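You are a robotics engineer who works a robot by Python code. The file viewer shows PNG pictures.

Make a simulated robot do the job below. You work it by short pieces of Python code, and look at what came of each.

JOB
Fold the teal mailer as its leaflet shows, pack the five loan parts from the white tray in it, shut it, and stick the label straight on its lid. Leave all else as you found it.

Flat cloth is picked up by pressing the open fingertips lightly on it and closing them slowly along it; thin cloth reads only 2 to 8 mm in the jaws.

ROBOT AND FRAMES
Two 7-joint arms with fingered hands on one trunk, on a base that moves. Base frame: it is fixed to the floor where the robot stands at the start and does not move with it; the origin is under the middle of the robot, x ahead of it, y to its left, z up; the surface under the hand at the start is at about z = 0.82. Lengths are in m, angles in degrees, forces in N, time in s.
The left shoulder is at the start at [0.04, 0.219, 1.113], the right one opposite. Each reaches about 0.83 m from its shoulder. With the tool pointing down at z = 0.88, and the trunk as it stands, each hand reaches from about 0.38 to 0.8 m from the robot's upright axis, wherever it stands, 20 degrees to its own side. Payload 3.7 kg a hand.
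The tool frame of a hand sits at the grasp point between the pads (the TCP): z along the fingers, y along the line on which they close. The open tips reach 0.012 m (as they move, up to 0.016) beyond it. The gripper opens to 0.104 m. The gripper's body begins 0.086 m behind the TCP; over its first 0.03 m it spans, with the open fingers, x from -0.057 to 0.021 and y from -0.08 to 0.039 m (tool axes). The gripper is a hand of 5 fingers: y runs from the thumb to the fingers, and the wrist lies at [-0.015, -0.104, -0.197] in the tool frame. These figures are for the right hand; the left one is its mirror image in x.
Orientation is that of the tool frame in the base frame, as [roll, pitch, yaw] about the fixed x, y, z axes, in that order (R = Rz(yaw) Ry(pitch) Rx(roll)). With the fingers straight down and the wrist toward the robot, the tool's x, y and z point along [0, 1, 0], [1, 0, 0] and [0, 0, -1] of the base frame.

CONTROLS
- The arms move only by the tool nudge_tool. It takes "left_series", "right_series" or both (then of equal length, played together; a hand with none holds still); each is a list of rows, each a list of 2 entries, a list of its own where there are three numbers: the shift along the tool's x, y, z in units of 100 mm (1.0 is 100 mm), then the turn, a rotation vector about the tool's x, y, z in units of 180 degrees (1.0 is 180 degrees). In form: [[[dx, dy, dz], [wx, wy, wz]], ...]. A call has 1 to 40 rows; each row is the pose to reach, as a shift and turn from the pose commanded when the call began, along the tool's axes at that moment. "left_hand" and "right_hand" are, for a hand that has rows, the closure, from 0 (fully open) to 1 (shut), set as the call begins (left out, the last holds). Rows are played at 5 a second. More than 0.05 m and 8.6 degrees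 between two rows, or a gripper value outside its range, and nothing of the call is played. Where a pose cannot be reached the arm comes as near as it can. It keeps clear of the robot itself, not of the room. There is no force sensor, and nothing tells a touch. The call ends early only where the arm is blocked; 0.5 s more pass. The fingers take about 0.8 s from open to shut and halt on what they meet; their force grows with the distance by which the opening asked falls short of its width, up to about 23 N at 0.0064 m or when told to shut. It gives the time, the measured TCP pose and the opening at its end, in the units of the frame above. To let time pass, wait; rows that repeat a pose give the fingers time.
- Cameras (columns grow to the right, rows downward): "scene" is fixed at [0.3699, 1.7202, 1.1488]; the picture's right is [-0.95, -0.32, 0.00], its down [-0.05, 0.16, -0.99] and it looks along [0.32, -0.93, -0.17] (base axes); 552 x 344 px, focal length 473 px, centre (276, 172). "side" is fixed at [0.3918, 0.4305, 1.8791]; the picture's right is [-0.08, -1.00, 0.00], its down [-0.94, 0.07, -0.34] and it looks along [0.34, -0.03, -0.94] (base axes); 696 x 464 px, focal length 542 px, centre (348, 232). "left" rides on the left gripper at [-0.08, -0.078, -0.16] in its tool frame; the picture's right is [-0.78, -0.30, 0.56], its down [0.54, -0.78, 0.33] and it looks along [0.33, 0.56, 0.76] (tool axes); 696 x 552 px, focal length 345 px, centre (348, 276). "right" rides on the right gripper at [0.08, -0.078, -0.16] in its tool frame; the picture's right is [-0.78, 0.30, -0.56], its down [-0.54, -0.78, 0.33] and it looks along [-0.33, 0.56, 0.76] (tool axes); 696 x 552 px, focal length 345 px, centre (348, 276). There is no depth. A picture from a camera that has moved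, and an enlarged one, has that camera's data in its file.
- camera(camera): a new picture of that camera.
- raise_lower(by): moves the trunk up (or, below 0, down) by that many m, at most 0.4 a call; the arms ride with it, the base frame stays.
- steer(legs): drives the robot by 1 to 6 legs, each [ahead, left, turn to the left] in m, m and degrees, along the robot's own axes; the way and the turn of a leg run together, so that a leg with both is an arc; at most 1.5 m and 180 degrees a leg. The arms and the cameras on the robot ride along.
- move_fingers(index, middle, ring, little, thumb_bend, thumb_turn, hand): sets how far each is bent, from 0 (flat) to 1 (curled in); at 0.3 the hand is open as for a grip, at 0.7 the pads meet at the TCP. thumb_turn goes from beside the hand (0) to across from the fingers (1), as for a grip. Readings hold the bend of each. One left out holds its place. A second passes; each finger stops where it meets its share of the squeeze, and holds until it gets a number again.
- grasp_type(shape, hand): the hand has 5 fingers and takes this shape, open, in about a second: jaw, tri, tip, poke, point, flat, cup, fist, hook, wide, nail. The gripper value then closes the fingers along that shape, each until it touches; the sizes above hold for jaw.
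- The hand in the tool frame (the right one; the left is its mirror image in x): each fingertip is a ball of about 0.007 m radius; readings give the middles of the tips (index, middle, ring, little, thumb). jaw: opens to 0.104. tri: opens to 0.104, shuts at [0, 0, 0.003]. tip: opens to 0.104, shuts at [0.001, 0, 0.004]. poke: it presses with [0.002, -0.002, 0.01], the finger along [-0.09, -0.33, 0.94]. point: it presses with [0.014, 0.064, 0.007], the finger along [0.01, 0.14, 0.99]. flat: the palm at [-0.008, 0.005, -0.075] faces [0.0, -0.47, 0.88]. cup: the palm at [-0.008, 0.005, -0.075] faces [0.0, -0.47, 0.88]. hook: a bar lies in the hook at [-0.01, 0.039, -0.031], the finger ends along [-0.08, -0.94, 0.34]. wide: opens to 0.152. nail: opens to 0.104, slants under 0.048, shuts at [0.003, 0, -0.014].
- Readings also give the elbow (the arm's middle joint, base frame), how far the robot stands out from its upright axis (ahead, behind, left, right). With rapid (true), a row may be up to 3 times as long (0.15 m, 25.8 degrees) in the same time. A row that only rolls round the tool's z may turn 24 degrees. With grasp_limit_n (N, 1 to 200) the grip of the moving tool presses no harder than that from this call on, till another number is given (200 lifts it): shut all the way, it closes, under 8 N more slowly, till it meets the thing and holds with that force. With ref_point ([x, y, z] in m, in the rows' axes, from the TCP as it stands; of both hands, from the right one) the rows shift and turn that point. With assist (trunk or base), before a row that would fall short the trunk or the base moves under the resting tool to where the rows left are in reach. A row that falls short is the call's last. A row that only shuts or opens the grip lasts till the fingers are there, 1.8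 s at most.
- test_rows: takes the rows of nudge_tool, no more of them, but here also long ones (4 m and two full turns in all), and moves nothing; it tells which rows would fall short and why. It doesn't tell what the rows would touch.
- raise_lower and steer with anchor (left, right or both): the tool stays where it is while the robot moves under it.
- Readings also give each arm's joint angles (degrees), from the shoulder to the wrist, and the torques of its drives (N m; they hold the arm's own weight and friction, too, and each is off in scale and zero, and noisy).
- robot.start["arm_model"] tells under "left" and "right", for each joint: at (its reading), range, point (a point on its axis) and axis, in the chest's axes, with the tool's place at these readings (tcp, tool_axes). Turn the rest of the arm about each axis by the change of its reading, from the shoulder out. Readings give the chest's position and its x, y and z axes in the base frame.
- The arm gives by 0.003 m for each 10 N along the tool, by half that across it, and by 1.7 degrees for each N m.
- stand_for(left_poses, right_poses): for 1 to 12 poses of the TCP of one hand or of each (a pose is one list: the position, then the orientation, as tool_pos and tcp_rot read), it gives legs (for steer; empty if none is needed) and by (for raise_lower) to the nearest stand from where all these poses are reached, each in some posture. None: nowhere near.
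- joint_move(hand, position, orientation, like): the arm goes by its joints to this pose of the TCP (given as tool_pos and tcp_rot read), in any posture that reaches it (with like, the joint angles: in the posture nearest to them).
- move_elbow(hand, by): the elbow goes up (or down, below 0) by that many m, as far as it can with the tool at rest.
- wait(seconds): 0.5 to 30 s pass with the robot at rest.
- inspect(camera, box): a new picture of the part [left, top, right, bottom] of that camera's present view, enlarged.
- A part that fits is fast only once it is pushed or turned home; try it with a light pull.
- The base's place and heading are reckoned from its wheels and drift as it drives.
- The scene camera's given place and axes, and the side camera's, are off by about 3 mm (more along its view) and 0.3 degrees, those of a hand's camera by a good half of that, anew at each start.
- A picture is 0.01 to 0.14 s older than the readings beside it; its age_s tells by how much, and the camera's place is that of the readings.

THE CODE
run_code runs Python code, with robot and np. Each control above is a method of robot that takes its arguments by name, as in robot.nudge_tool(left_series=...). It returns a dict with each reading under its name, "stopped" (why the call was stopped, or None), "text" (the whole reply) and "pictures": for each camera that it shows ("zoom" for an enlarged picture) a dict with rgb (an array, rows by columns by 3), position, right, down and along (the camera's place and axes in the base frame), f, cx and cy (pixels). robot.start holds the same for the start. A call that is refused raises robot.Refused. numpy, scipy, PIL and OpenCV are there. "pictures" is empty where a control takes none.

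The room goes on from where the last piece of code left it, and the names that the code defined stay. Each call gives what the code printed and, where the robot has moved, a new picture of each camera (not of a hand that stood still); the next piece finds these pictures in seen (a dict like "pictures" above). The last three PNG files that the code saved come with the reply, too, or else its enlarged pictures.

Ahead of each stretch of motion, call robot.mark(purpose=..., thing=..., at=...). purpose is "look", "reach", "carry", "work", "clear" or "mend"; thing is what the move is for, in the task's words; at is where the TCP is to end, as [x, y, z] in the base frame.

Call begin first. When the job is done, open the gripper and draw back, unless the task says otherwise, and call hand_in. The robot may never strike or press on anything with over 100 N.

Request:
begin()

```text
The code runs in /workdir/runs/start0.
clock: 0.0
left_tool_pos: [0.3561, 0.427, 0.9906]
left_tcp_rot: [-179.9, 0.0, 90.0]
left_finger_gap: 0.1037
left_shape: jaw
left_bend: [0.3, 0.3, 0.3, 0.3, 0.3, 0.97]
left_fingertips: [[-0.006, 0.0578, 0.0031], [0.011, 0.0595, 0.004], [0.0281, 0.0599, -0.0007], [0.043, 0.0575, -0.019], [0.0002, -0.0596, 0.0022]]
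left_joint angles: [-3.0, 64.8, 40.1, 125.7, 72.8, -98.8, 18.0]
left_joint torques: [4.51, 11.91, 4.93, 2.02, 0.03, 0.86, -0.17]
left_elbow: [0.0486, 0.5113, 0.989]
right_tool_pos: [0.4258, 0.0071, 1.0118]
right_tcp_rot: [-179.9, 0.2, 90.0]
right_finger_gap: 0.1036
right_shape: jaw
right_bend: [0.3, 0.3, 0.3, 0.3, 0.3, 0.97]
right_fingertips: [[0.0054, 0.0579, 0.0019], [-0.011, 0.0595, 0.0036], [-0.028, 0.0583, -0.0001], [-0.0433, 0.0569, -0.0189], [0.0004, -0.0586, 0.0022]]
right_joint angles: [94.0, 17.2, -74.8, 114.8, -117.6, 106.1, -90.6]
right_joint torques: [13.61, 0.7, 6.49, -2.42, -0.69, 0.04, -0.13]
right_elbow: [0.346, -0.2947, 1.1408]
trunk travel left (down, up): [-0.35, 0.121]
robot x, y, heading: [-0.0013, 0.0007, 0.1]
stands out: [0.502, 0.374, 0.584, 0.354]
chest position: [0.0007, 0.0025, 1.1122]
chest axes: [[1.0, 0.0, -0.0011], [0.0, 1.0, -0.0019], [0.0011, 0.0019, 1.0]]
at 0 s; pictures: scene, right, left, side
```

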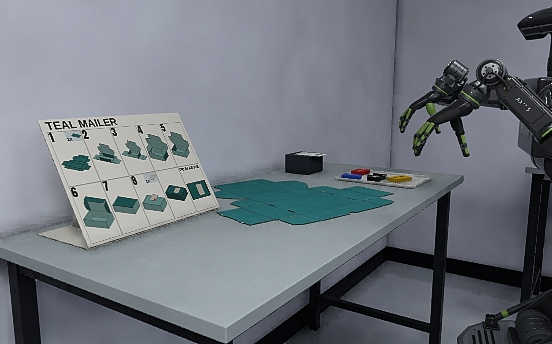

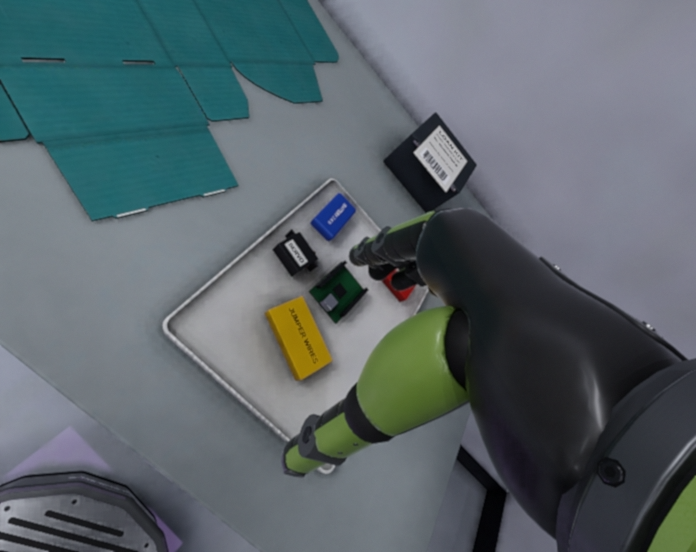

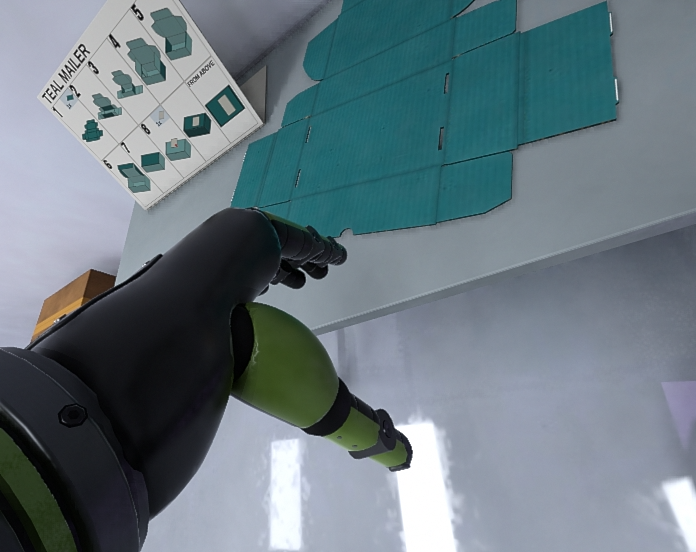

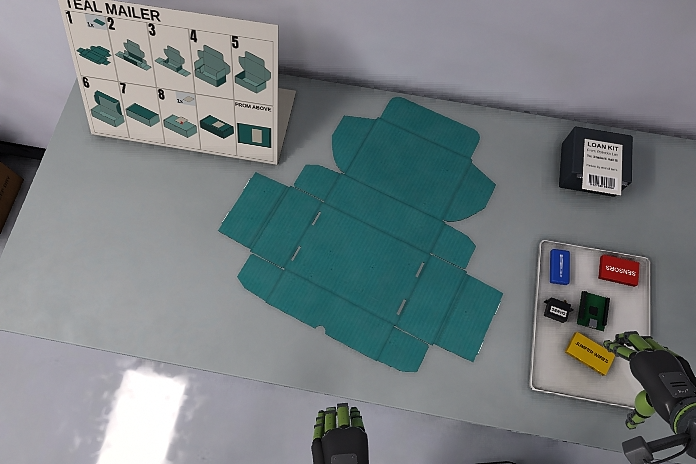

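```python
from PIL import Image
import os
print(robot.start.keys())
print(robot.start['arm_model'])
r=robot.inspect(camera='side', box=[60,0,290,170]); Image.fromarray(r['pictures']['zoom']['rgb']).save('a.png'); print(r['pictures']['zoom']['rgb'].shape)
r=robot.inspect(camera='scene', box=[35,110,225,250]); Image.fromarray(r['pictures']['zoom']['rgb']).save('b.png')
r=robot.inspect(camera='left', box=[30,0,270,215]); Image.fromarray(r['pictures']['zoom']['rgb']).save('c.png')
```

```text
dict_keys(['stopped', 'text', 'clock', 'left_tool_pos', 'left_tcp_rot', 'left_finger_gap', 'left_shape', 'left_bend', 'left_fingertips', 'left_joint angles', 'left_joint torques', 'left_elbow', 'right_tool_pos', 'right_tcp_rot', 'right_finger_gap', 'right_shape', 'right_bend', 'right_fingertips', 'right_joint angles', 'right_joint torques', 'right_elbow', 'trunk travel left (down, up)', 'robot x, y, heading', 'stands out', 'chest position', 'chest axes', 'pictures', 'arm_model'])
{'left': {'at': [-3.01, 64.82, 40.06, 125.68, 72.81, -98.79, 17.97], 'range': [[-66.0, 170.0], [-23.0, 147.0], [-147.0, 147.0], [2.0, 144.0], [-164.0, 164.0], [-115.0, 115.0], [-172.0, 172.0]], 'point': [[0.0388, 0.1485, 0.0009], [0.0388, 0.2171, 0.001], [0.0367, 0.3033, -0.0392], [0.0478, 0.5098, -0.1223], [0.1183, 0.499, -0.0584], [0.2493, 0.4379, 0.0785], [0.2825, 0.438, 0.0346]], 'axis': [[0.0, -1.0, -0.0019], [0.9987, 0.0001, -0.0515], [0.0219, -0.9058, 0.4232], [0.6071, -0.3242, -0.7255], [-0.658, 0.3068, -0.6877], [-0.2463, -0.9507, -0.1885], [-0.6027, -0.0021, 0.798]], 'slides': [False, False, False, False, False, False, False], 'tcp': [0.354, 0.4234, -0.1187], 'tool_axes': [[0.0001, 1.0, 0.0028], [1.0, -0.0001, 0.0011], [0.0011, 0.0028, -1.0]]}, 'right': {'at': [93.99, 17.17, -74.77, 114.83, -117.6, 106.07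, -90.61], 'range': [[-66.0, 170.0], [-23.0, 147.0], [-147.0, 147.0], [2.0, 144.0], [-164.0, 164.0], [-115.0, 115.0], [-172.0, 172.0]], 'point': [[0.0388, -0.1527, 0.0003], [0.0388, -0.2212, 0.0002], [0.1295, -0.2493, 0.0066], [0.3465, -0.2964, 0.0271], [0.3511, -0.2041, 0.0522], [0.3193, -0.0129, 0.0979], [0.3525, -0.0128, 0.054]], 'axis': [[0.0, -1.0, -0.0019], [0.0706, 0.0019, -0.9975], [0.9531, -0.2953, 0.0669], [-0.1454, -0.2527, 0.9566], [-0.1593, 0.9602, 0.2295], [-0.798, 0.0116, -0.6025], [0.6026, 0.0024, -0.798]], 'slides': [False, False, False, False, False, False, False], 'tcp': [0.424, 0.0026, -0.0992], 'tool_axes': [[-0.0006, 1.0, 0.0025], [1.0, 0.0006, 0.001], [0.001, 0.0025, -1.0]]}}
(464, 696, 3)
at 0 s; pictures: a.png, b.png, c.png
```

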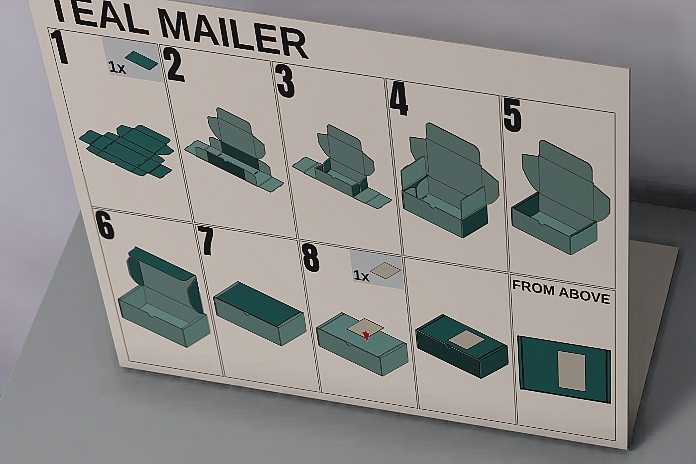

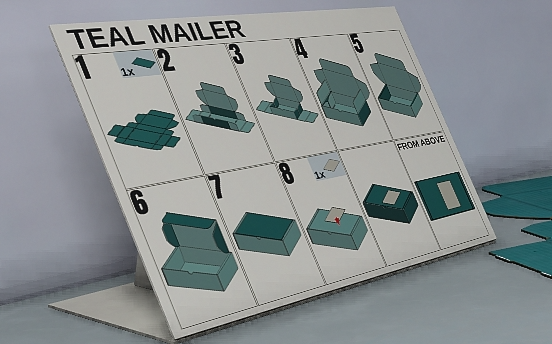

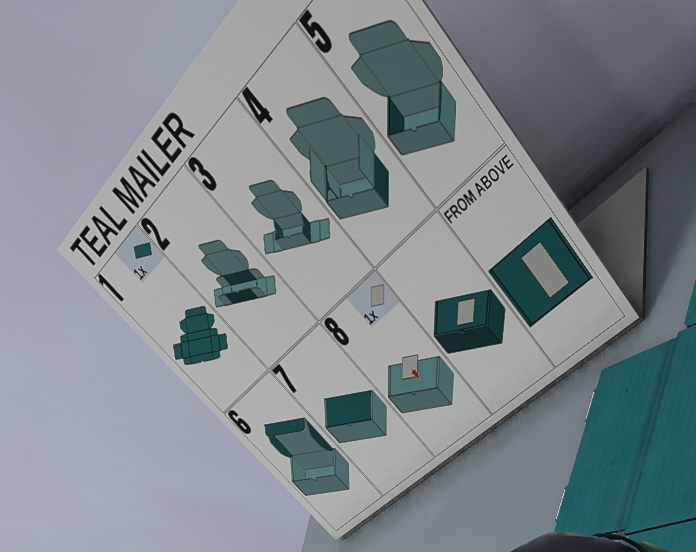

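```python
def zoom(cam,box,name):
    r=robot.inspect(camera=cam, box=box); p=r['pictures']['zoom']; Image.fromarray(p['rgb']).save(name); return p
zoom('side',[108,25,198,85],'a.png')
zoom('side',[186,30,276,90],'b.png')
zoom('side',[82,72,172,132],'c.png')
```

```text
at 0 s; pictures: a.png, b.png, c.png
```

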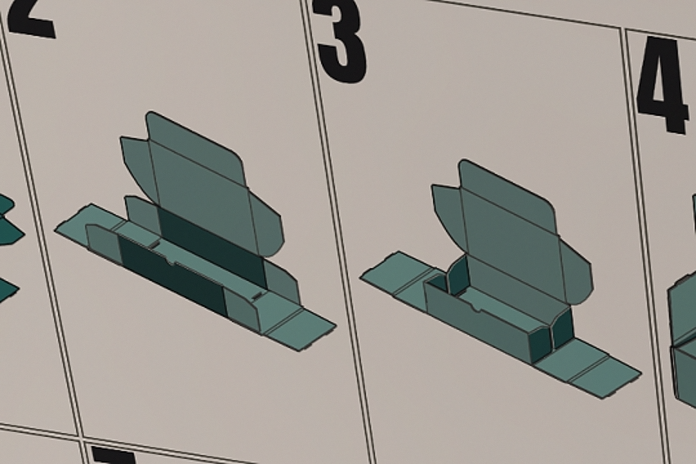

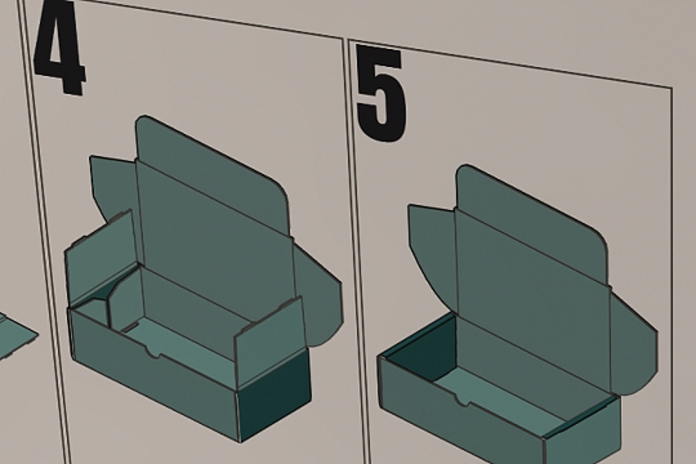

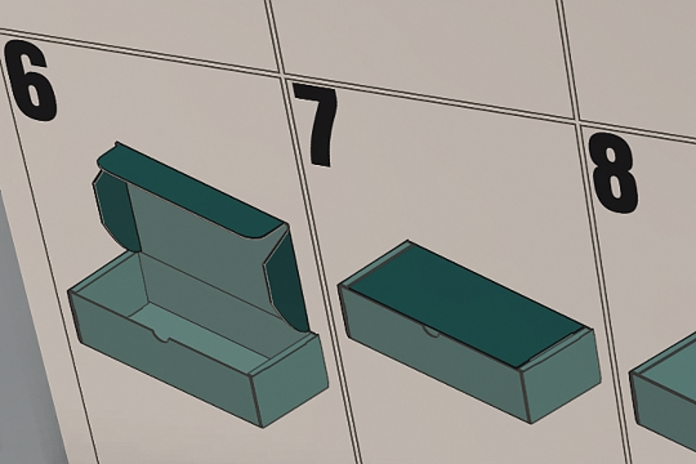

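```python
zoom('side',[158,80,278,160],'a.png')
zoom('side',[535,115,655,205],'b.png')
zoom('side',[490,235,696,405],'c.png')
```

```text
at 0 s; pictures: a.png, b.png, c.png
```

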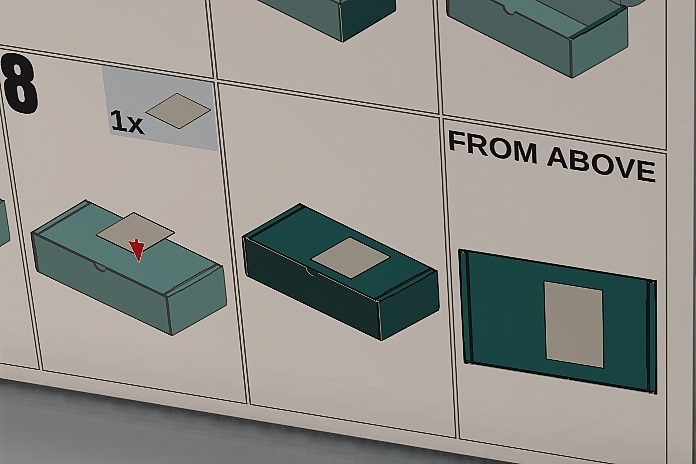

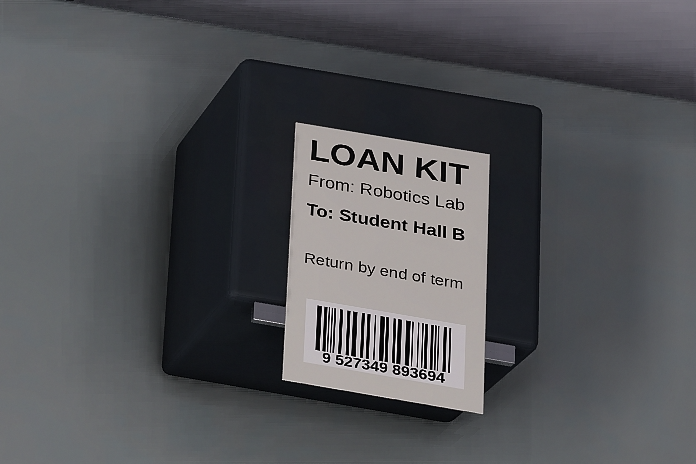

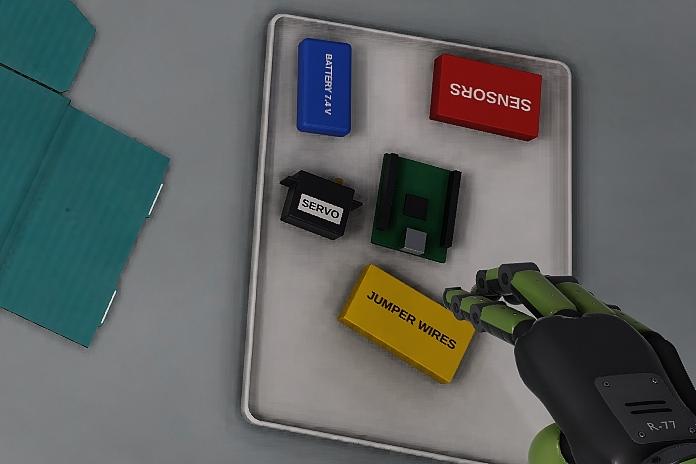

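```python
Z1=zoom('side',[205,85,385,265],'a.png')
Z2=zoom('side',[345,200,525,380],'b.png')
Z3=zoom('side',[195,80,525,385],'c.png')
for z in (Z1,Z2,Z3): print({k:v for k,v in z.items() if k!='rgb'}, z['rgb'].shape)
print({k:v for k,v in robot.start['pictures']['side'].items() if k!='rgb'})
```

```text
{'position': array([0.3918, 0.4305, 1.8791]), 'right': array([-0.0751, -0.9972,  0.    ]), 'down': array([-0.9375,  0.0706, -0.3409]), 'along': array([ 0.3399, -0.0256, -0.9401]), 'f': 1396.8, 'cx': 484.6, 'cy': 378.9, 'age_s': 0.122} (464, 696, 3)
{'position': array([0.3918, 0.4305, 1.8791]), 'right': array([-0.0751, -0.9972,  0.    ]), 'down': array([-0.9375,  0.0706, -0.3409]), 'along': array([ 0.3399, -0.0256, -0.9401]), 'f': 1396.8, 'cx': 123.7, 'cy': 82.5, 'age_s': 0.122} (464, 696, 3)
{'position': array([0.3918, 0.4305, 1.8791]), 'right': array([-0.0751, -0.9972,  0.    ]), 'down': array([-0.9375,  0.0706, -0.3409]), 'along': array([ 0.3399, -0.0256, -0.9401]), 'f': 824.3, 'cx': 329.7, 'cy': 231.2, 'age_s': 0.122} (464, 696, 3)
{'position': array([0.3918, 0.4305, 1.8791]), 'right': array([-0.0751, -0.9972,  0.    ]), 'down': array([-0.9375,  0.0706, -0.3409]), 'along': array([ 0.3399, -0.0256, -0.9401]), 'f': 541.9, 'cx': 348.0, 'cy': 232.0, 'age_s': 0.122}
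at 0 s; pictures: a.png, b.png, c.png
```

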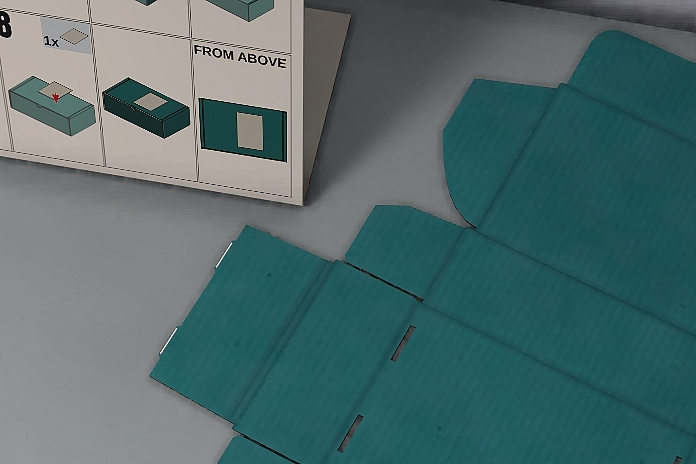

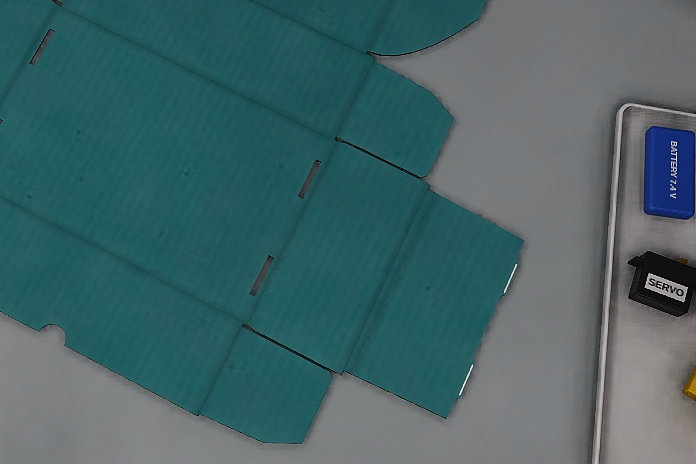

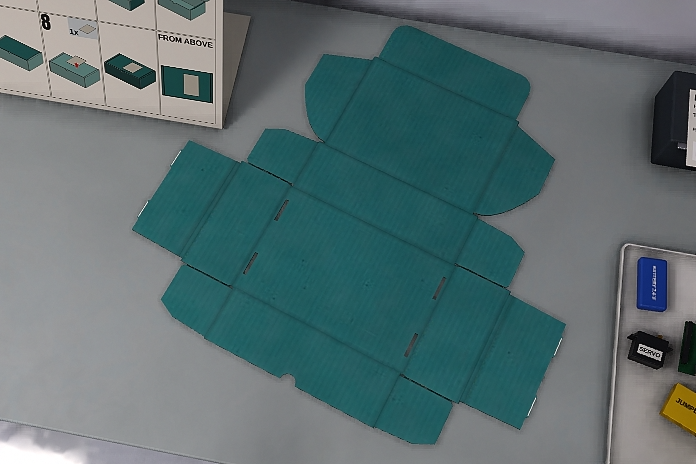

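```python
import cv2
from scipy.spatial.transform import Rotation as Rot
np.set_printoptions(precision=4,suppress=True,linewidth=160)
def ray(p,u,v):
    d=np.array(p['along'])+np.array(p['right'])*(u-p['cx'])/p['f']+np.array(p['down'])*(v-p['cy'])/p['f']
    return np.array(p['position']),d/np.linalg.norm(d)
def onz(p,u,v,z):
    o,d=ray(p,u,v); return o+d*(z-o[2])/d[2]
def proj(p,P):
    P=np.asarray(P,float)-np.array(p['position'])
    w=P@np.array(p['along'])
    return np.stack([p['cx']+p['f']*(P@np.array(p['right']))/w, p['cy']+p['f']*(P@np.array(p['down']))/w],-1)
def tri(obs):
    A=np.zeros((3,3));b=np.zeros(3);rs=[]
    for p,u,v in obs:
        o,d=ray(p,u,v);M=np.eye(3)-np.outer(d,d);A+=M;b+=M@o;rs.append((o,M))
    X=np.linalg.solve(A,b)
    return X,[round(float(np.linalg.norm(M@(X-o))),4) for o,M in rs]
S=robot.start['pictures']
# far/near corner of right inner wall
print(tri([(Z2,523,241),(S['right'],238,185),(S['left'],607,1)]))
print(tri([(Z2,446,418),(S['right'],92,221),(S['left'],617,120)]))
print(tri([(Z2,303,443),(S['left'],511,199)]))
print(tri([(Z2,199,415),(S['left'],437,223)]))
ZL=zoom('left',[330,0,660,260],'a.png')
ZR=zoom('right',[0,0,350,280],'b.png')
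ZS=zoom('scene',[205,140,440,235],'c.png')
```

```text
(array([0.6183, 0.107 , 0.825 ]), [0.0028, 0.003, 0.0002])
(array([0.4903, 0.1863, 0.8242]), [0.003, 0.0025, 0.0007])
(array([0.4827, 0.2932, 0.8219]), [0.0019, 0.0019])
(array([0.508 , 0.3667, 0.824 ]), [0.0009, 0.0009])
at 0 s; pictures: a.png, b.png, c.png
```

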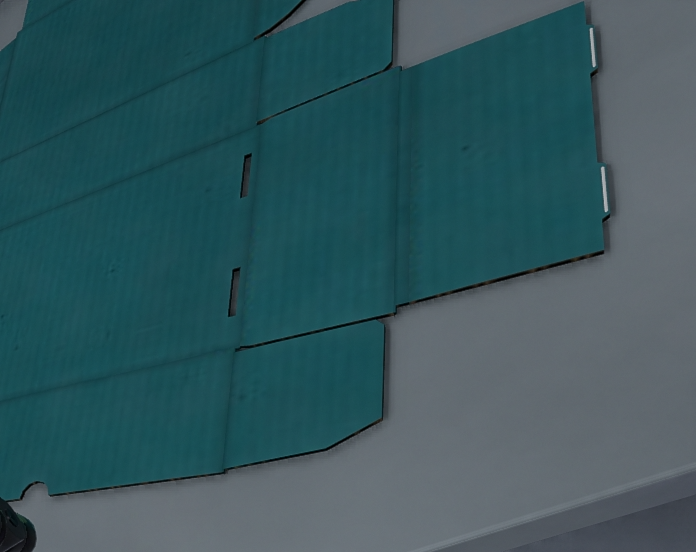

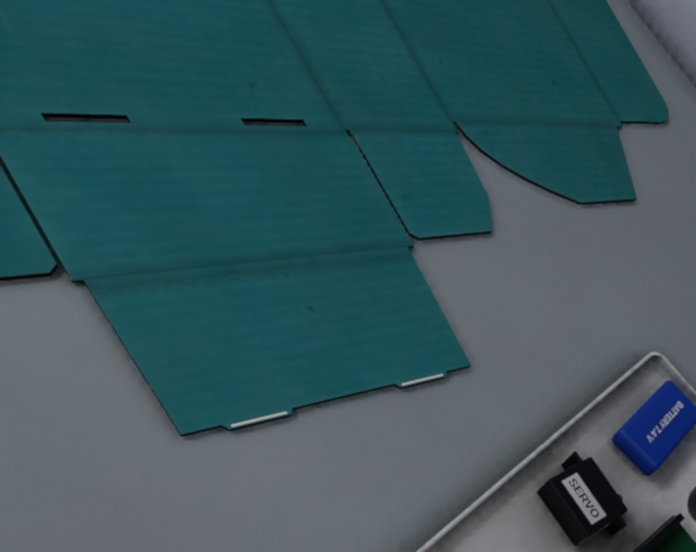

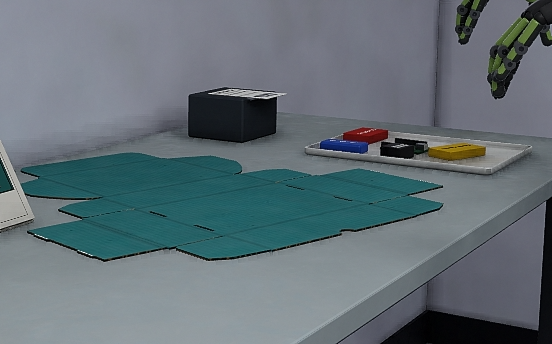

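```python
zt=0.823
pts={'RB':(Z2,337,139),'RF':(Z2,245,326),'LB':(Z1,423,299),'LF':(Z3,231,287),
'slotR1':(Z2,309.5,179),'slotR2':(Z2,261,275.5),'slotL1':(Z1,403,343),'slotL2':(Z1,350.5,433.5),
'Rin_far':(Z2,523,241),'Rin_near':(Z2,446,418),'Lin_far':(Z1,246,225),'Lin_near':(Z1,149,376)}
W={k:onz(*v,zt) for k,v in pts.items()}
for k in W: print(k,W[k])
for a,b in [('Lin_far','Rin_far'),('Lin_near','Rin_near'),('slotL1','slotR1'),('slotL2','slotR2')]:
    d=W[a]-W[b]; print(np.degrees(np.arctan2(d[1],d[0]))-90,np.linalg.norm(d))
C0=(W['slotR1']+W['slotR2']+W['slotL1']+W['slotL2'])/4; print(C0)
def rect(p,C,yaw,z,xr,yr,s=2000,grid=0.02,name=None):
    # box frame: X ahead(up in pic), Y left
    c,sn=np.cos(np.radians(yaw)),np.sin(np.radians(yaw))
    H=int((xr[1]-xr[0])*s);Wd=int((yr[1]-yr[0])*s)
    X=xr[1]-np.arange(H)/s;Y=yr[1]-np.arange(Wd)/s
    XX,YY=np.meshgrid(X,Y,indexing='ij')
    P=np.stack([C[0]+c*XX-sn*YY,C[1]+sn*XX+c*YY,np.full_like(XX,z)],-1)
    uv=proj(p,P).astype(np.float32)-0.5*0
    im=cv2.remap(p['rgb'],uv[...,0],uv[...,1],cv2.INTER_CUBIC)
    im=np.ascontiguousarray(np.clip(im.astype(float)*1.5,0,255).astype(np.uint8))
    if grid:
        ov=im.copy()
        for x in np.arange(np.ceil(xr[0]/grid),np.floor(xr[1]/grid)+1)*grid:
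            r=int(round((xr[1]-x)*s));cv2.line(ov,(0,r),(Wd,r),(255,255,0),1);cv2.putText(im,'%d'%round(x*1000),(2,r-2),0,0.38,(255,0,0),1)
        for y in np.arange(np.ceil(yr[0]/grid),np.floor(yr[1]/grid)+1)*grid:
            r=int(round((yr[1]-y)*s));cv2.line(ov,(r,0),(r,H),(255,255,0),1);cv2.putText(im,'%d'%round(y*1000),(r+1,10),0,0.35,(255,0,0),1)
        im=cv2.addWeighted(im,0.8,ov,0.2,0)
    if name: Image.fromarray(im).save(name)
    return im
d=(W['Lin_far']-W['Rin_far'])+(W['Lin_near']-W['Rin_near']); yaw0=np.degrees(np.arctan2(d[1],d[0]))-90; print(yaw0)
rect(Z3,C0,yaw0,zt,(-0.16,0.36),(-0.28,0.28),s=2000,name='a.png');
```

```text
RB [0.7134 0.2367 0.823 ]
RF [0.5714 0.325  0.823 ]
LB [0.847  0.4469 0.823 ]
LF [0.7048 0.5386 0.823 ]
slotR1 [0.6824 0.2624 0.823 ]
slotR2 [0.6089 0.3087 0.823 ]
slotL1 [0.8095 0.4655 0.823 ]
slotL2 [0.7357 0.5112 0.823 ]
Rin_far [0.6206 0.1039 0.823 ]
Rin_near [0.4924 0.1838 0.823 ]
Lin_far [0.9254 0.5908 0.823 ]
Lin_near [0.7964 0.6709 0.823 ]
-32.05135007493011 0.5743798382789451
-31.963861984462866 0.5741750786833691
-32.05478837884403 0.23958068376509578
-32.03619205716318 0.238947303993148
[0.7091 0.387  0.823 ]
-32.007613828204526
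at 0 s; pictures: a.png
```

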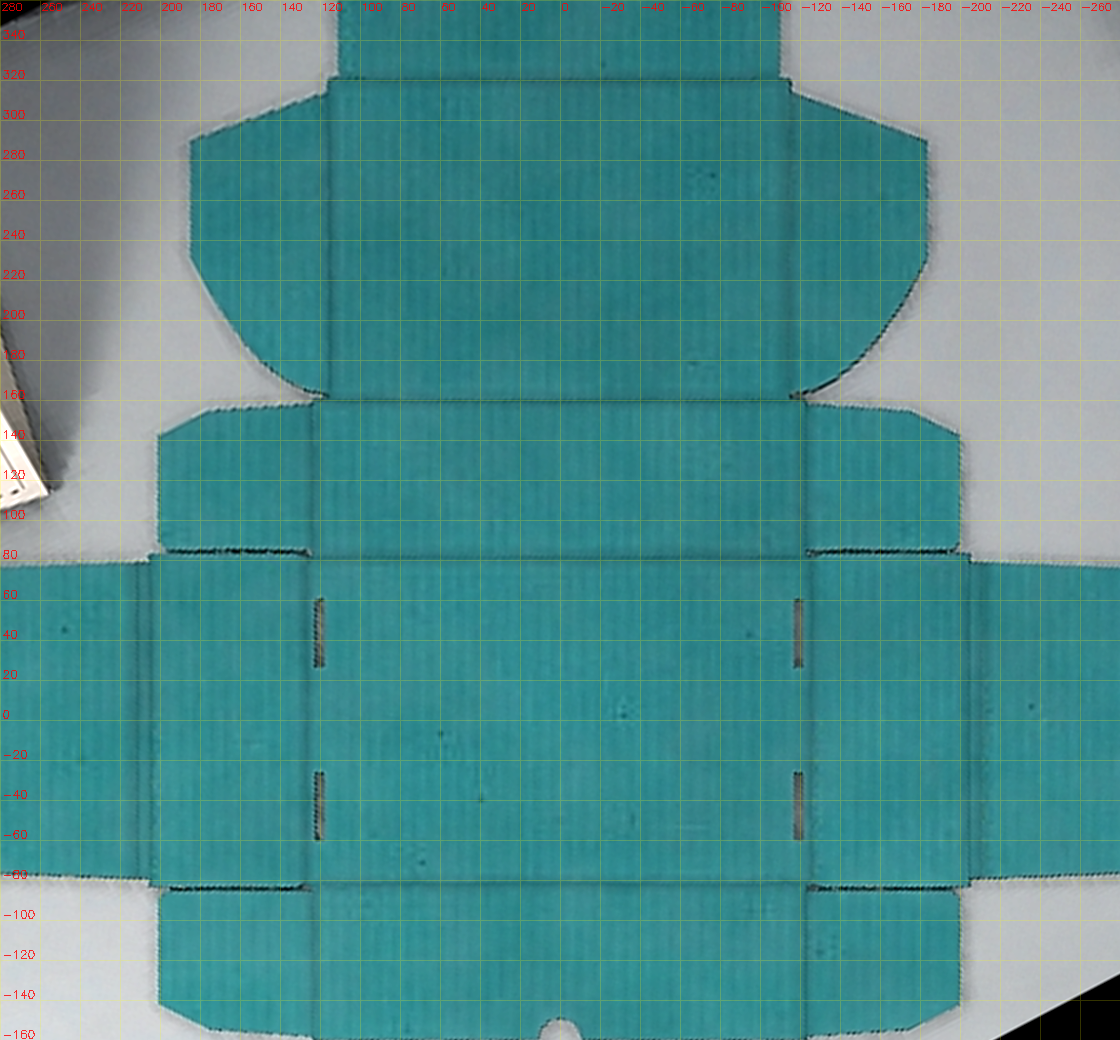

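```python
rect(Z2,C0,yaw0,zt,(-0.17,0.17),(-0.31,-0.08),s=3500,grid=0.01,name='a.png');
rect(Z3,C0,yaw0,zt,(0.28,0.42),(-0.2,0.2),s=2500,grid=0.01,name='b.png');
rect(S['side'],np.zeros(3),0,0.821,(0.25,1.3),(-0.35,1.25),s=750,grid=0.05,name='c.png');
```

```text
at 0 s; pictures: a.png, b.png, c.png
```

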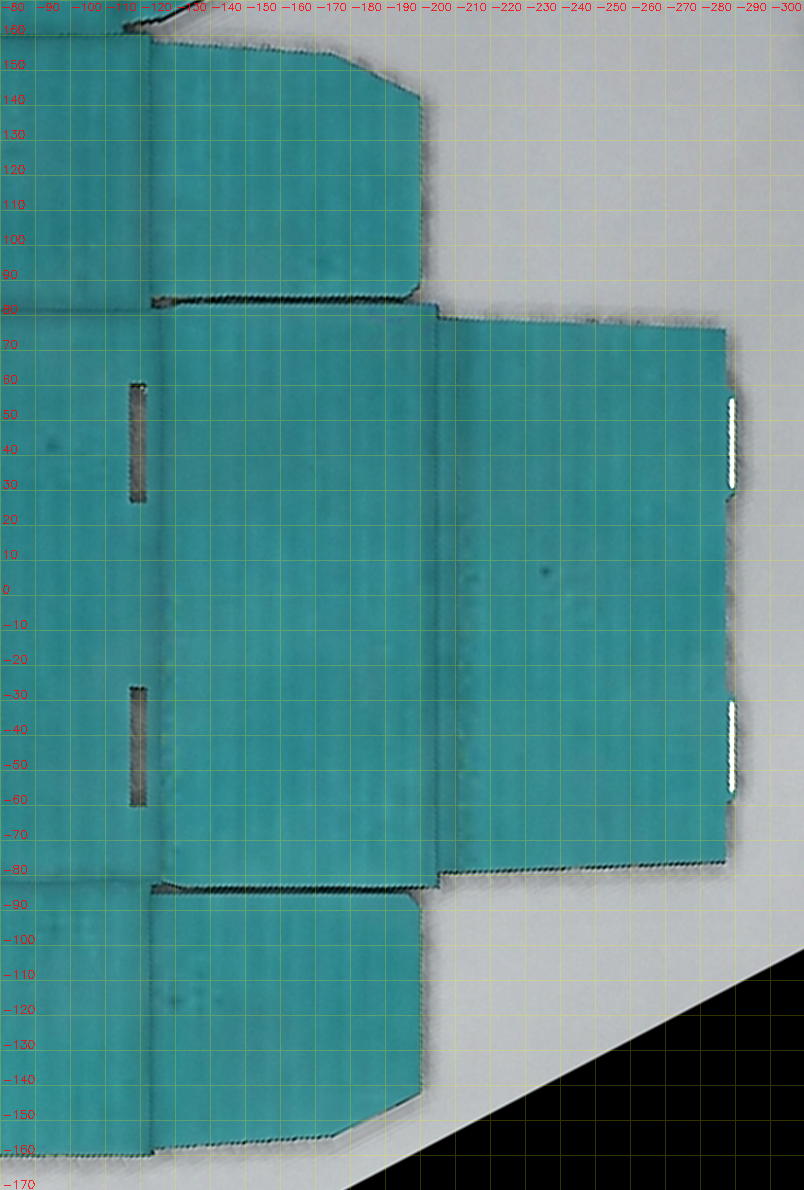

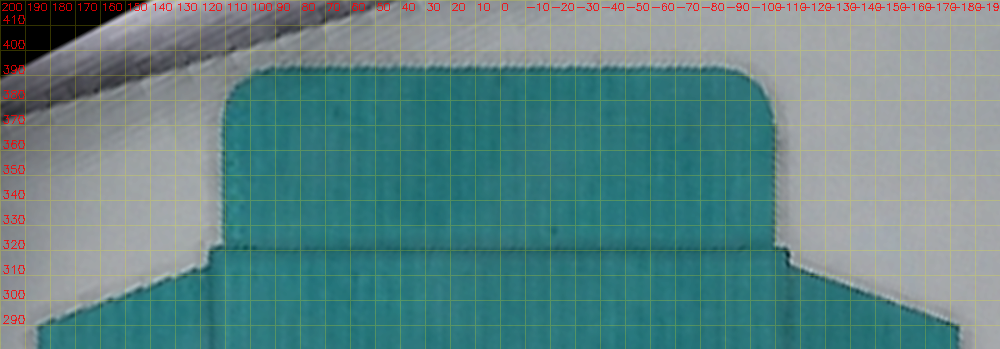

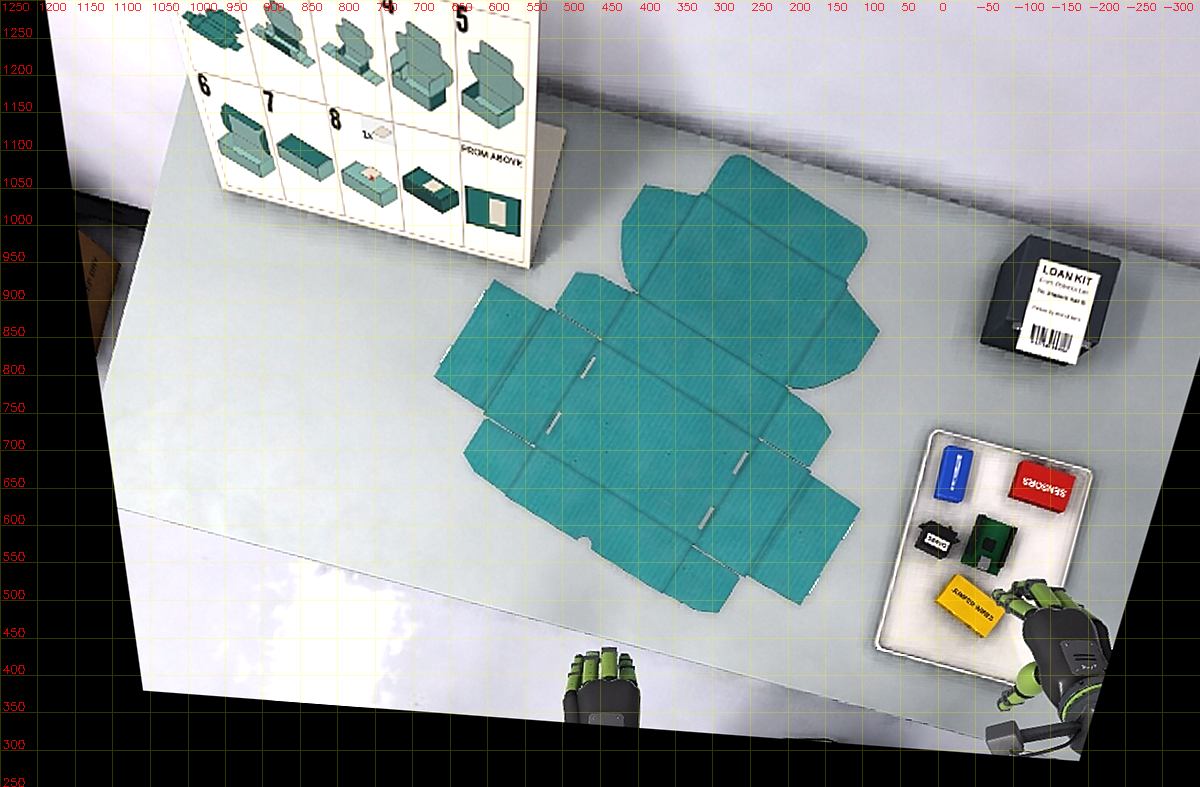

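```python
za=zoom('scene',[210,195,274,235],'a.png')
zb=zoom('scene',[275,195,339,235],'b.png')
zc=zoom('scene',[340,180,404,220],'c.png')
```

```text
at 0 s; pictures: a.png, b.png, c.png
```

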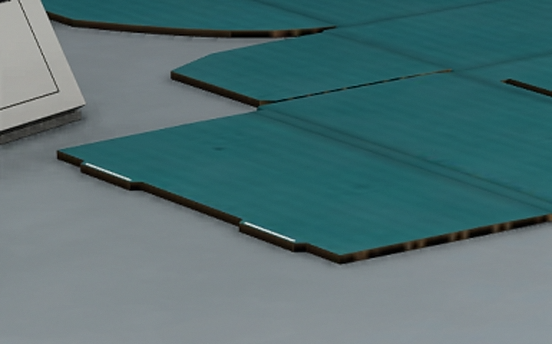

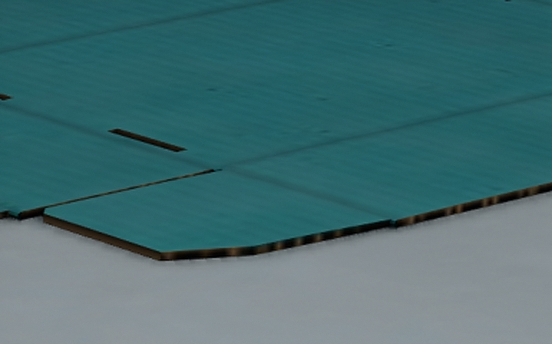

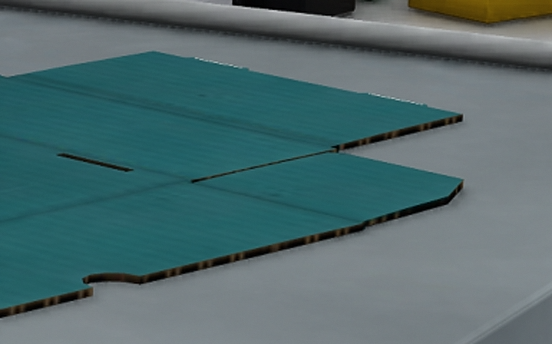

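```python
za=zoom('left',[510,55,636,155],'a.png')
zb=zoom('right',[70,150,196,250],'b.png')
zc=zoom('scene',[385,70,505,165],'c.png')
```

```text
at 0 s; pictures: a.png, b.png, c.png
```

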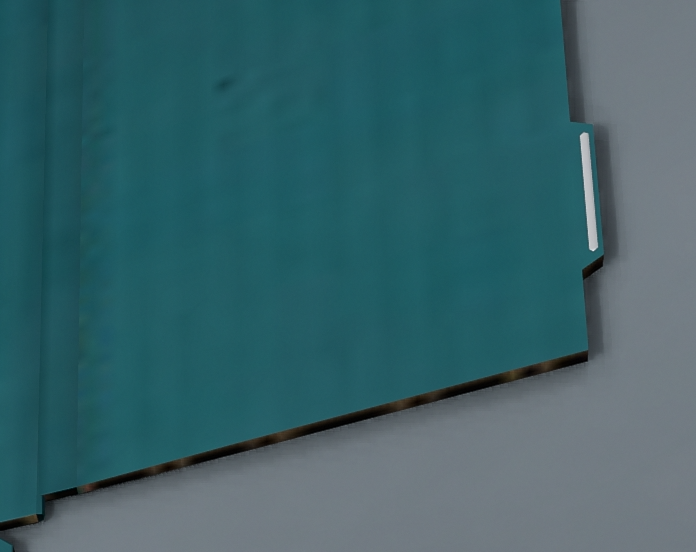

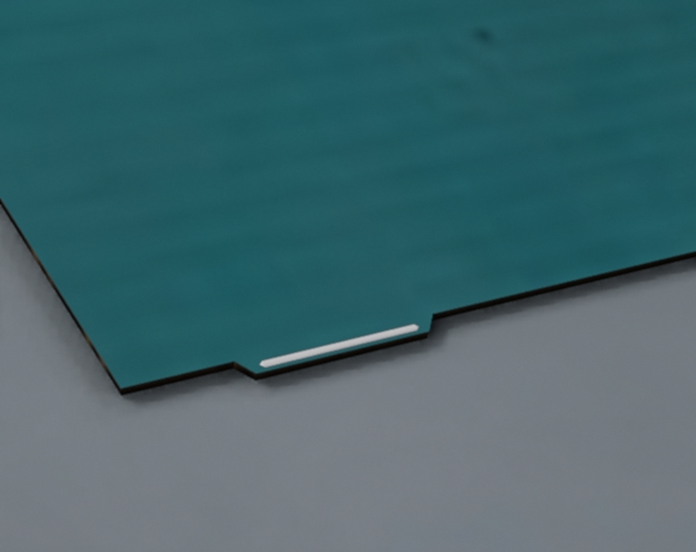

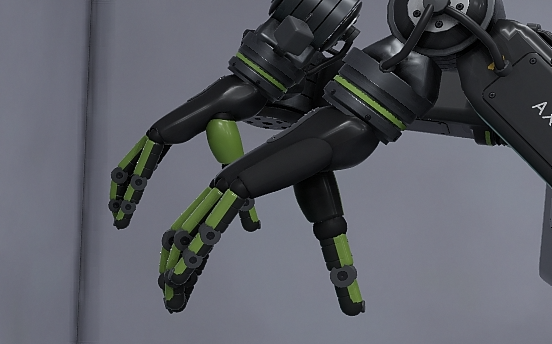

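```python
def mkzoom(p,box,W=None):
    H0,W0=p['rgb'].shape[:2]
    s=min(W0/(box[2]-box[0]),H0/(box[3]-box[1]))
    q=dict(p);q['f']=p['f']*s;q['cx']=W0/2+(p['cx']-(box[0]+box[2])/2)*s;q['cy']=H0/2+(p['cy']-(box[1]+box[3])/2)*s
    return q
za=zoom('scene',[210,195,274,235],'t.png');zb=zoom('scene',[275,195,339,235],'t.png');zc=zoom('scene',[340,180,404,220],'t.png');zd=zoom('scene',[212,172,308,232],'a.png'); ze=zoom('scene',[265,165,361,225],'b.png')
os.remove('t.png')
def B2W(P,C=None,yaw=None):
    C=C0 if C is None else C; yaw=yaw0 if yaw is None else yaw
    return np.asarray(P,float)@Rot.from_euler('z',yaw,degrees=True).as_matrix().T+C
obs=[('Lin_far',za,57,151,(76,287)),('Lin_near',za,341,256,(-76,287)),('earLB',za,171,73,(142,200)),('earLB2',za,258,101,(86,198)),
('slotL2far',zb,116,129.5,(-27,119.3)),('slotL2near',zb,180,148,(-60,119.3)),('earLF',zb,162,253,(-142,200)),('earLF2',zb,256,247,(-154.5,175)),('FL',zb,396,221,(-160,123)),('LF',zb,216,170,(-82.5,123)),
('Rin_near',zc,462,114,(-76,-287)),('Rin_far',zc,155,51,(76,-287)),('earRF',zc,463,180,(-142,-200)),('FR',zc,362,226,(-160,-123)),('slotR2far',zc,64,154,(-27,-119.3)),('slotR2near',zc,127,168,(-60,-119.3)),('RF',zc,192,181,(-82.5,-123)),('Rout',zc,336,146,(-83,-205))]
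for n,p,u,v,xy in obs:
    P=B2W([xy[0]/1e3,xy[1]/1e3,0]); uv=proj(S['side'],P)
    X,e=tri([(p,u,v),(S['side'],*uv)]); print(n,xy,X[2].round(4),e)
```

```text
Lin_far (76, 287) 0.823 [0.0001, 0.0001]
Lin_near (-76, 287) 0.8227 [0.0004, 0.0004]
earLB (142, 200) 0.8228 [0.0003, 0.0003]
earLB2 (86, 198) 0.8226 [0.0017, 0.0017]
slotL2far (-27, 119.3) 0.8235 [0.0006, 0.0006]
slotL2near (-60, 119.3) 0.8237 [0.0, 0.0]
earLF (-142, 200) 0.8225 [0.0006, 0.0006]
earLF2 (-154.5, 175) 0.8226 [0.0007, 0.0007]
FL (-160, 123) 0.8223 [0.0005, 0.0005]
LF (-82.5, 123) 0.8218 [0.0002, 0.0002]
Rin_near (-76, -287) 0.8234 [0.0007, 0.0007]
Rin_far (76, -287) 0.824 [0.001, 0.001]
earRF (-142, -200) 0.8229 [0.0007, 0.0007]
FR (-160, -123) 0.8217 [0.0003, 0.0003]
slotR2far (-27, -119.3) 0.8238 [0.0012, 0.0012]
slotR2near (-60, -119.3) 0.8242 [0.0, 0.0]
RF (-82.5, -123) 0.8234 [0.0016, 0.0016]
Rout (-83, -205) 0.824 [0.0004, 0.0004]
at 0 s; pictures: a.png, b.png
```

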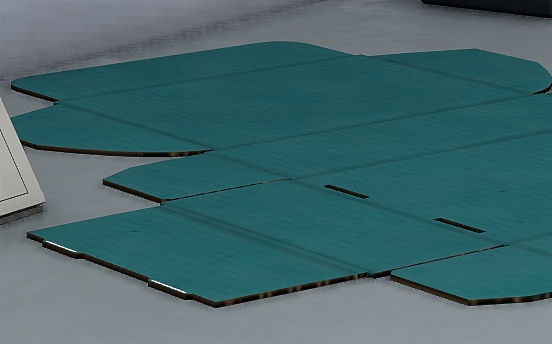

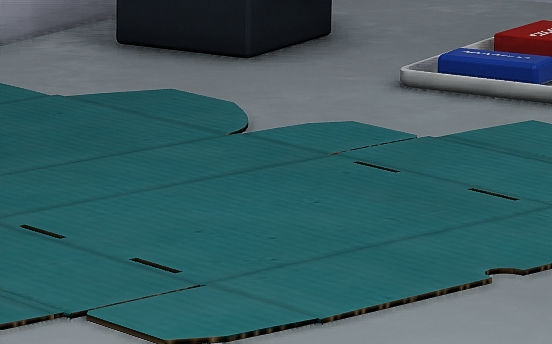

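```python
f1=zoom('scene',[405,120,475,164],'a.png')
f2=zoom('left',[335,385,451,477],'b.png')
f3=zoom('side',[590,315,696,435],'c.png')
```

```text
at 0 s; pictures: a.png, b.png, c.png
```

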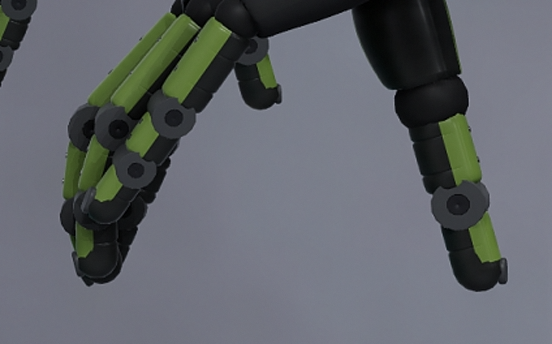

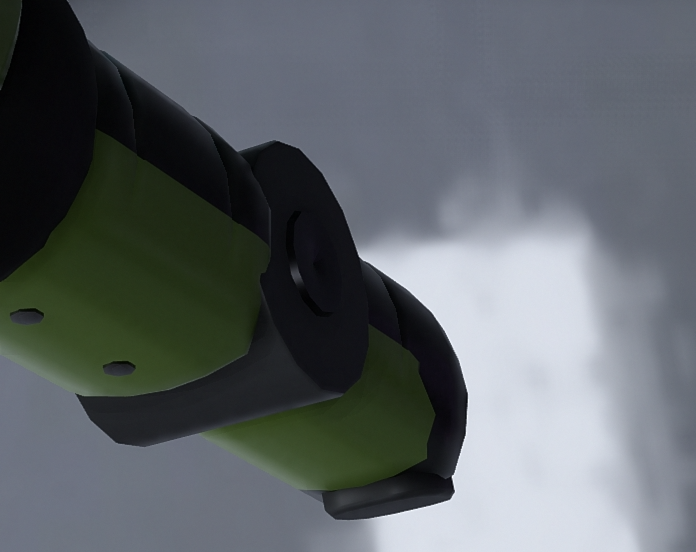

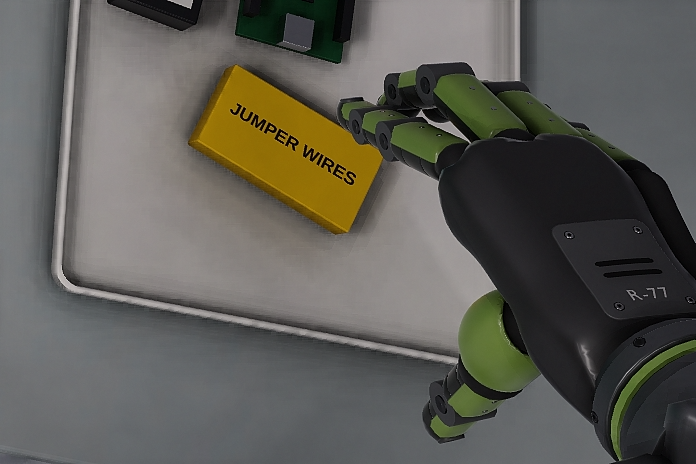

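```python
e1=zoom('scene',[330,0,552,344],'a.png')
e2=zoom('side',[0,290,260,464],'b.png')
e3=zoom('side',[400,330,620,464],'c.png')
for e in (e1,e2,e3): print({k:v for k,v in e.items() if k in('f','cx','cy')})
```

```text
{'f': 472.6, 'cx': 276.0, 'cy': 172.0}
{'f': 1445.0, 'cx': 928.0, 'cy': -154.7}
{'f': 1714.3, 'cx': -164.5, 'cy': -270.0}
at 0 s; pictures: a.png, b.png, c.png
```

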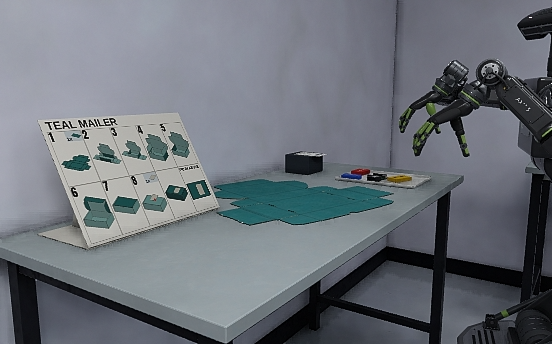

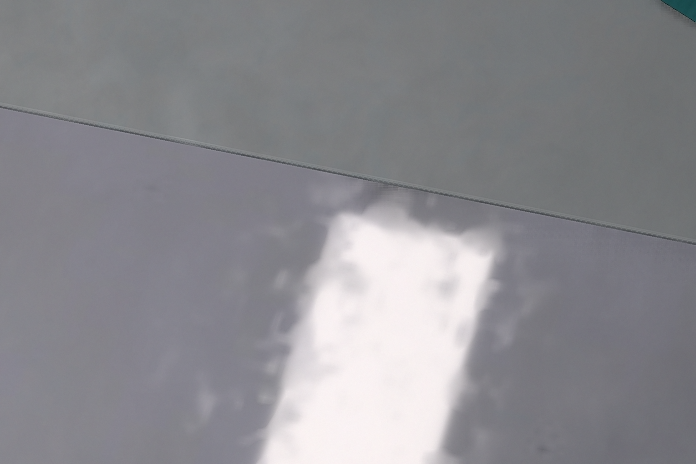

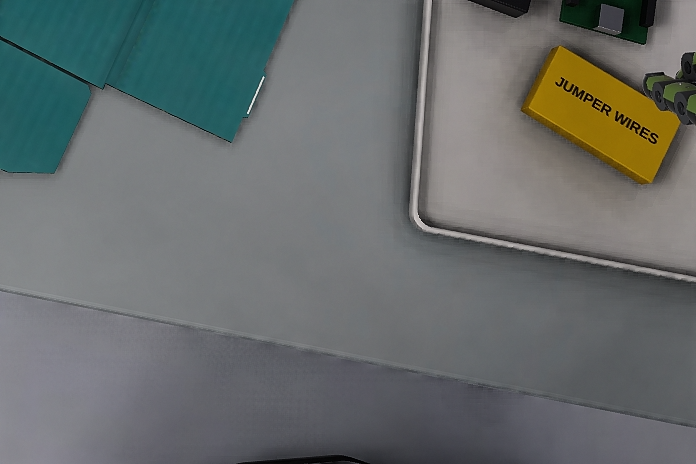

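```python
ZT=0.820
E=[onz(e2,0,106,ZT-0.001),onz(e2,696,243,ZT-0.001),onz(e3,0,291,ZT-0.001),onz(e3,696,427,ZT-0.001)]
E=np.array(E);print(E)
a,b=np.polyfit(E[:,1],E[:,0],1); print(a,b,E[:,0]-a*E[:,1]-b); tyaw=-np.degrees(np.arctan(a)); print('table yaw',tyaw)
RT=Rot.from_euler('z',tyaw,degrees=True).as_matrix()
T0=RT[:,0]*(b*np.cos(np.radians(tyaw))); T0[2]=ZT; print(T0)
def W2T(P): return (np.asarray(P,float)-T0)@RT
def T2W(P): return np.asarray(P,float)@RT.T+T0
print('blank',W2T(C0), 'yaw rel',yaw0-tyaw)
for n,(u,v,z) in {'leaflet R':(278,164,.82),'leaflet L':(91,135,.82),'tray NL':(531,390,.835),'tray FL':(541,240,.835),'tray FR':(650,258,.835),'disp':(560,187,.82)}.items(): print(n,W2T(onz(S['side'],u,v,z)))
print('table corner',W2T(onz(S['scene'],226,330,ZT)),W2T(onz(S['scene'],464,176,ZT)))
print('legs',W2T(onz(S['scene'],319,331,0)))
print('base front',W2T(onz(S['right'],75,470,0.25)),onz(S['right'],75,470,0.25))
AM=robot.start['arm_model']
def fk(h,q,allp=False):
    m=AM[h];R=np.eye(3);t=np.zeros(3);pts=[]
    for i in range(7):
        p=np.array(m['point'][i]);ax=np.array(m['axis'][i]);ax=ax/np.linalg.norm(ax)
        pts.append(R@p+t)
        Ri=Rot.from_rotvec(ax*np.radians(q[i]-m['at'][i])).as_matrix()
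        t=t+R@(p-Ri@p);R=R@Ri
    P=R@np.array(m['tcp'])+t;Rt=R@np.array(m['tool_axes']).T
    return (P,Rt,pts) if allp else (P,Rt)
for h in ('left','right'):
    P,Rt,pts=fk(h,AM[h]['at'],True);print(h,P,[np.linalg.norm(pts[3]-pts[1]),np.linalg.norm(pts[5]-pts[3])],(pts[5]-P)@Rt)
e4=zoom('scene',[440,270,552,344],'a.png'); e5=zoom('scene',[400,0,552,200],'b.png')
```

```text
[[ 0.6236  1.0947  0.819 ]
 [ 0.4881  0.5883  0.819 ]
 [ 0.4179  0.3315  0.819 ]
 [ 0.3142 -0.0584  0.819 ]]
0.2685727942072711 0.32960375689837235 [-0.      0.0005 -0.0007  0.0003]
table yaw -15.033331110368845
[ 0.3074 -0.0826  0.82  ]
blank [0.2662 0.5576 0.003 ] yaw rel -16.97428271783568
leaflet R [0.4521 0.768  0.    ]
leaflet L [0.4448 1.193  0.    ]
tray NL [0.0774 0.1966 0.015 ]
tray FL [0.3765 0.198  0.015 ]
tray FR [ 0.3789 -0.0203  0.015 ]
disp [0.5111 0.1615 0.    ]
table corner [-0.008   1.2868  0.    ] [-0.0037 -0.1714  0.    ]
legs [ 0.6062 -0.1305 -0.82  ]
base front [-0.0772  0.1394 -0.57  ] [0.2691 0.0721 0.25  ]
left [ 0.354   0.4234 -0.1187] [np.float64(0.3177375961387006), np.float64(0.2934152347782916)] [ 0.015  -0.1045 -0.1973]
right [ 0.424   0.0026 -0.0992] [np.float64(0.31789611510680654), np.float64(0.2934701518042337)] [-0.0149 -0.1045 -0.1972]
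at 0 s; pictures: a.png, b.png
```

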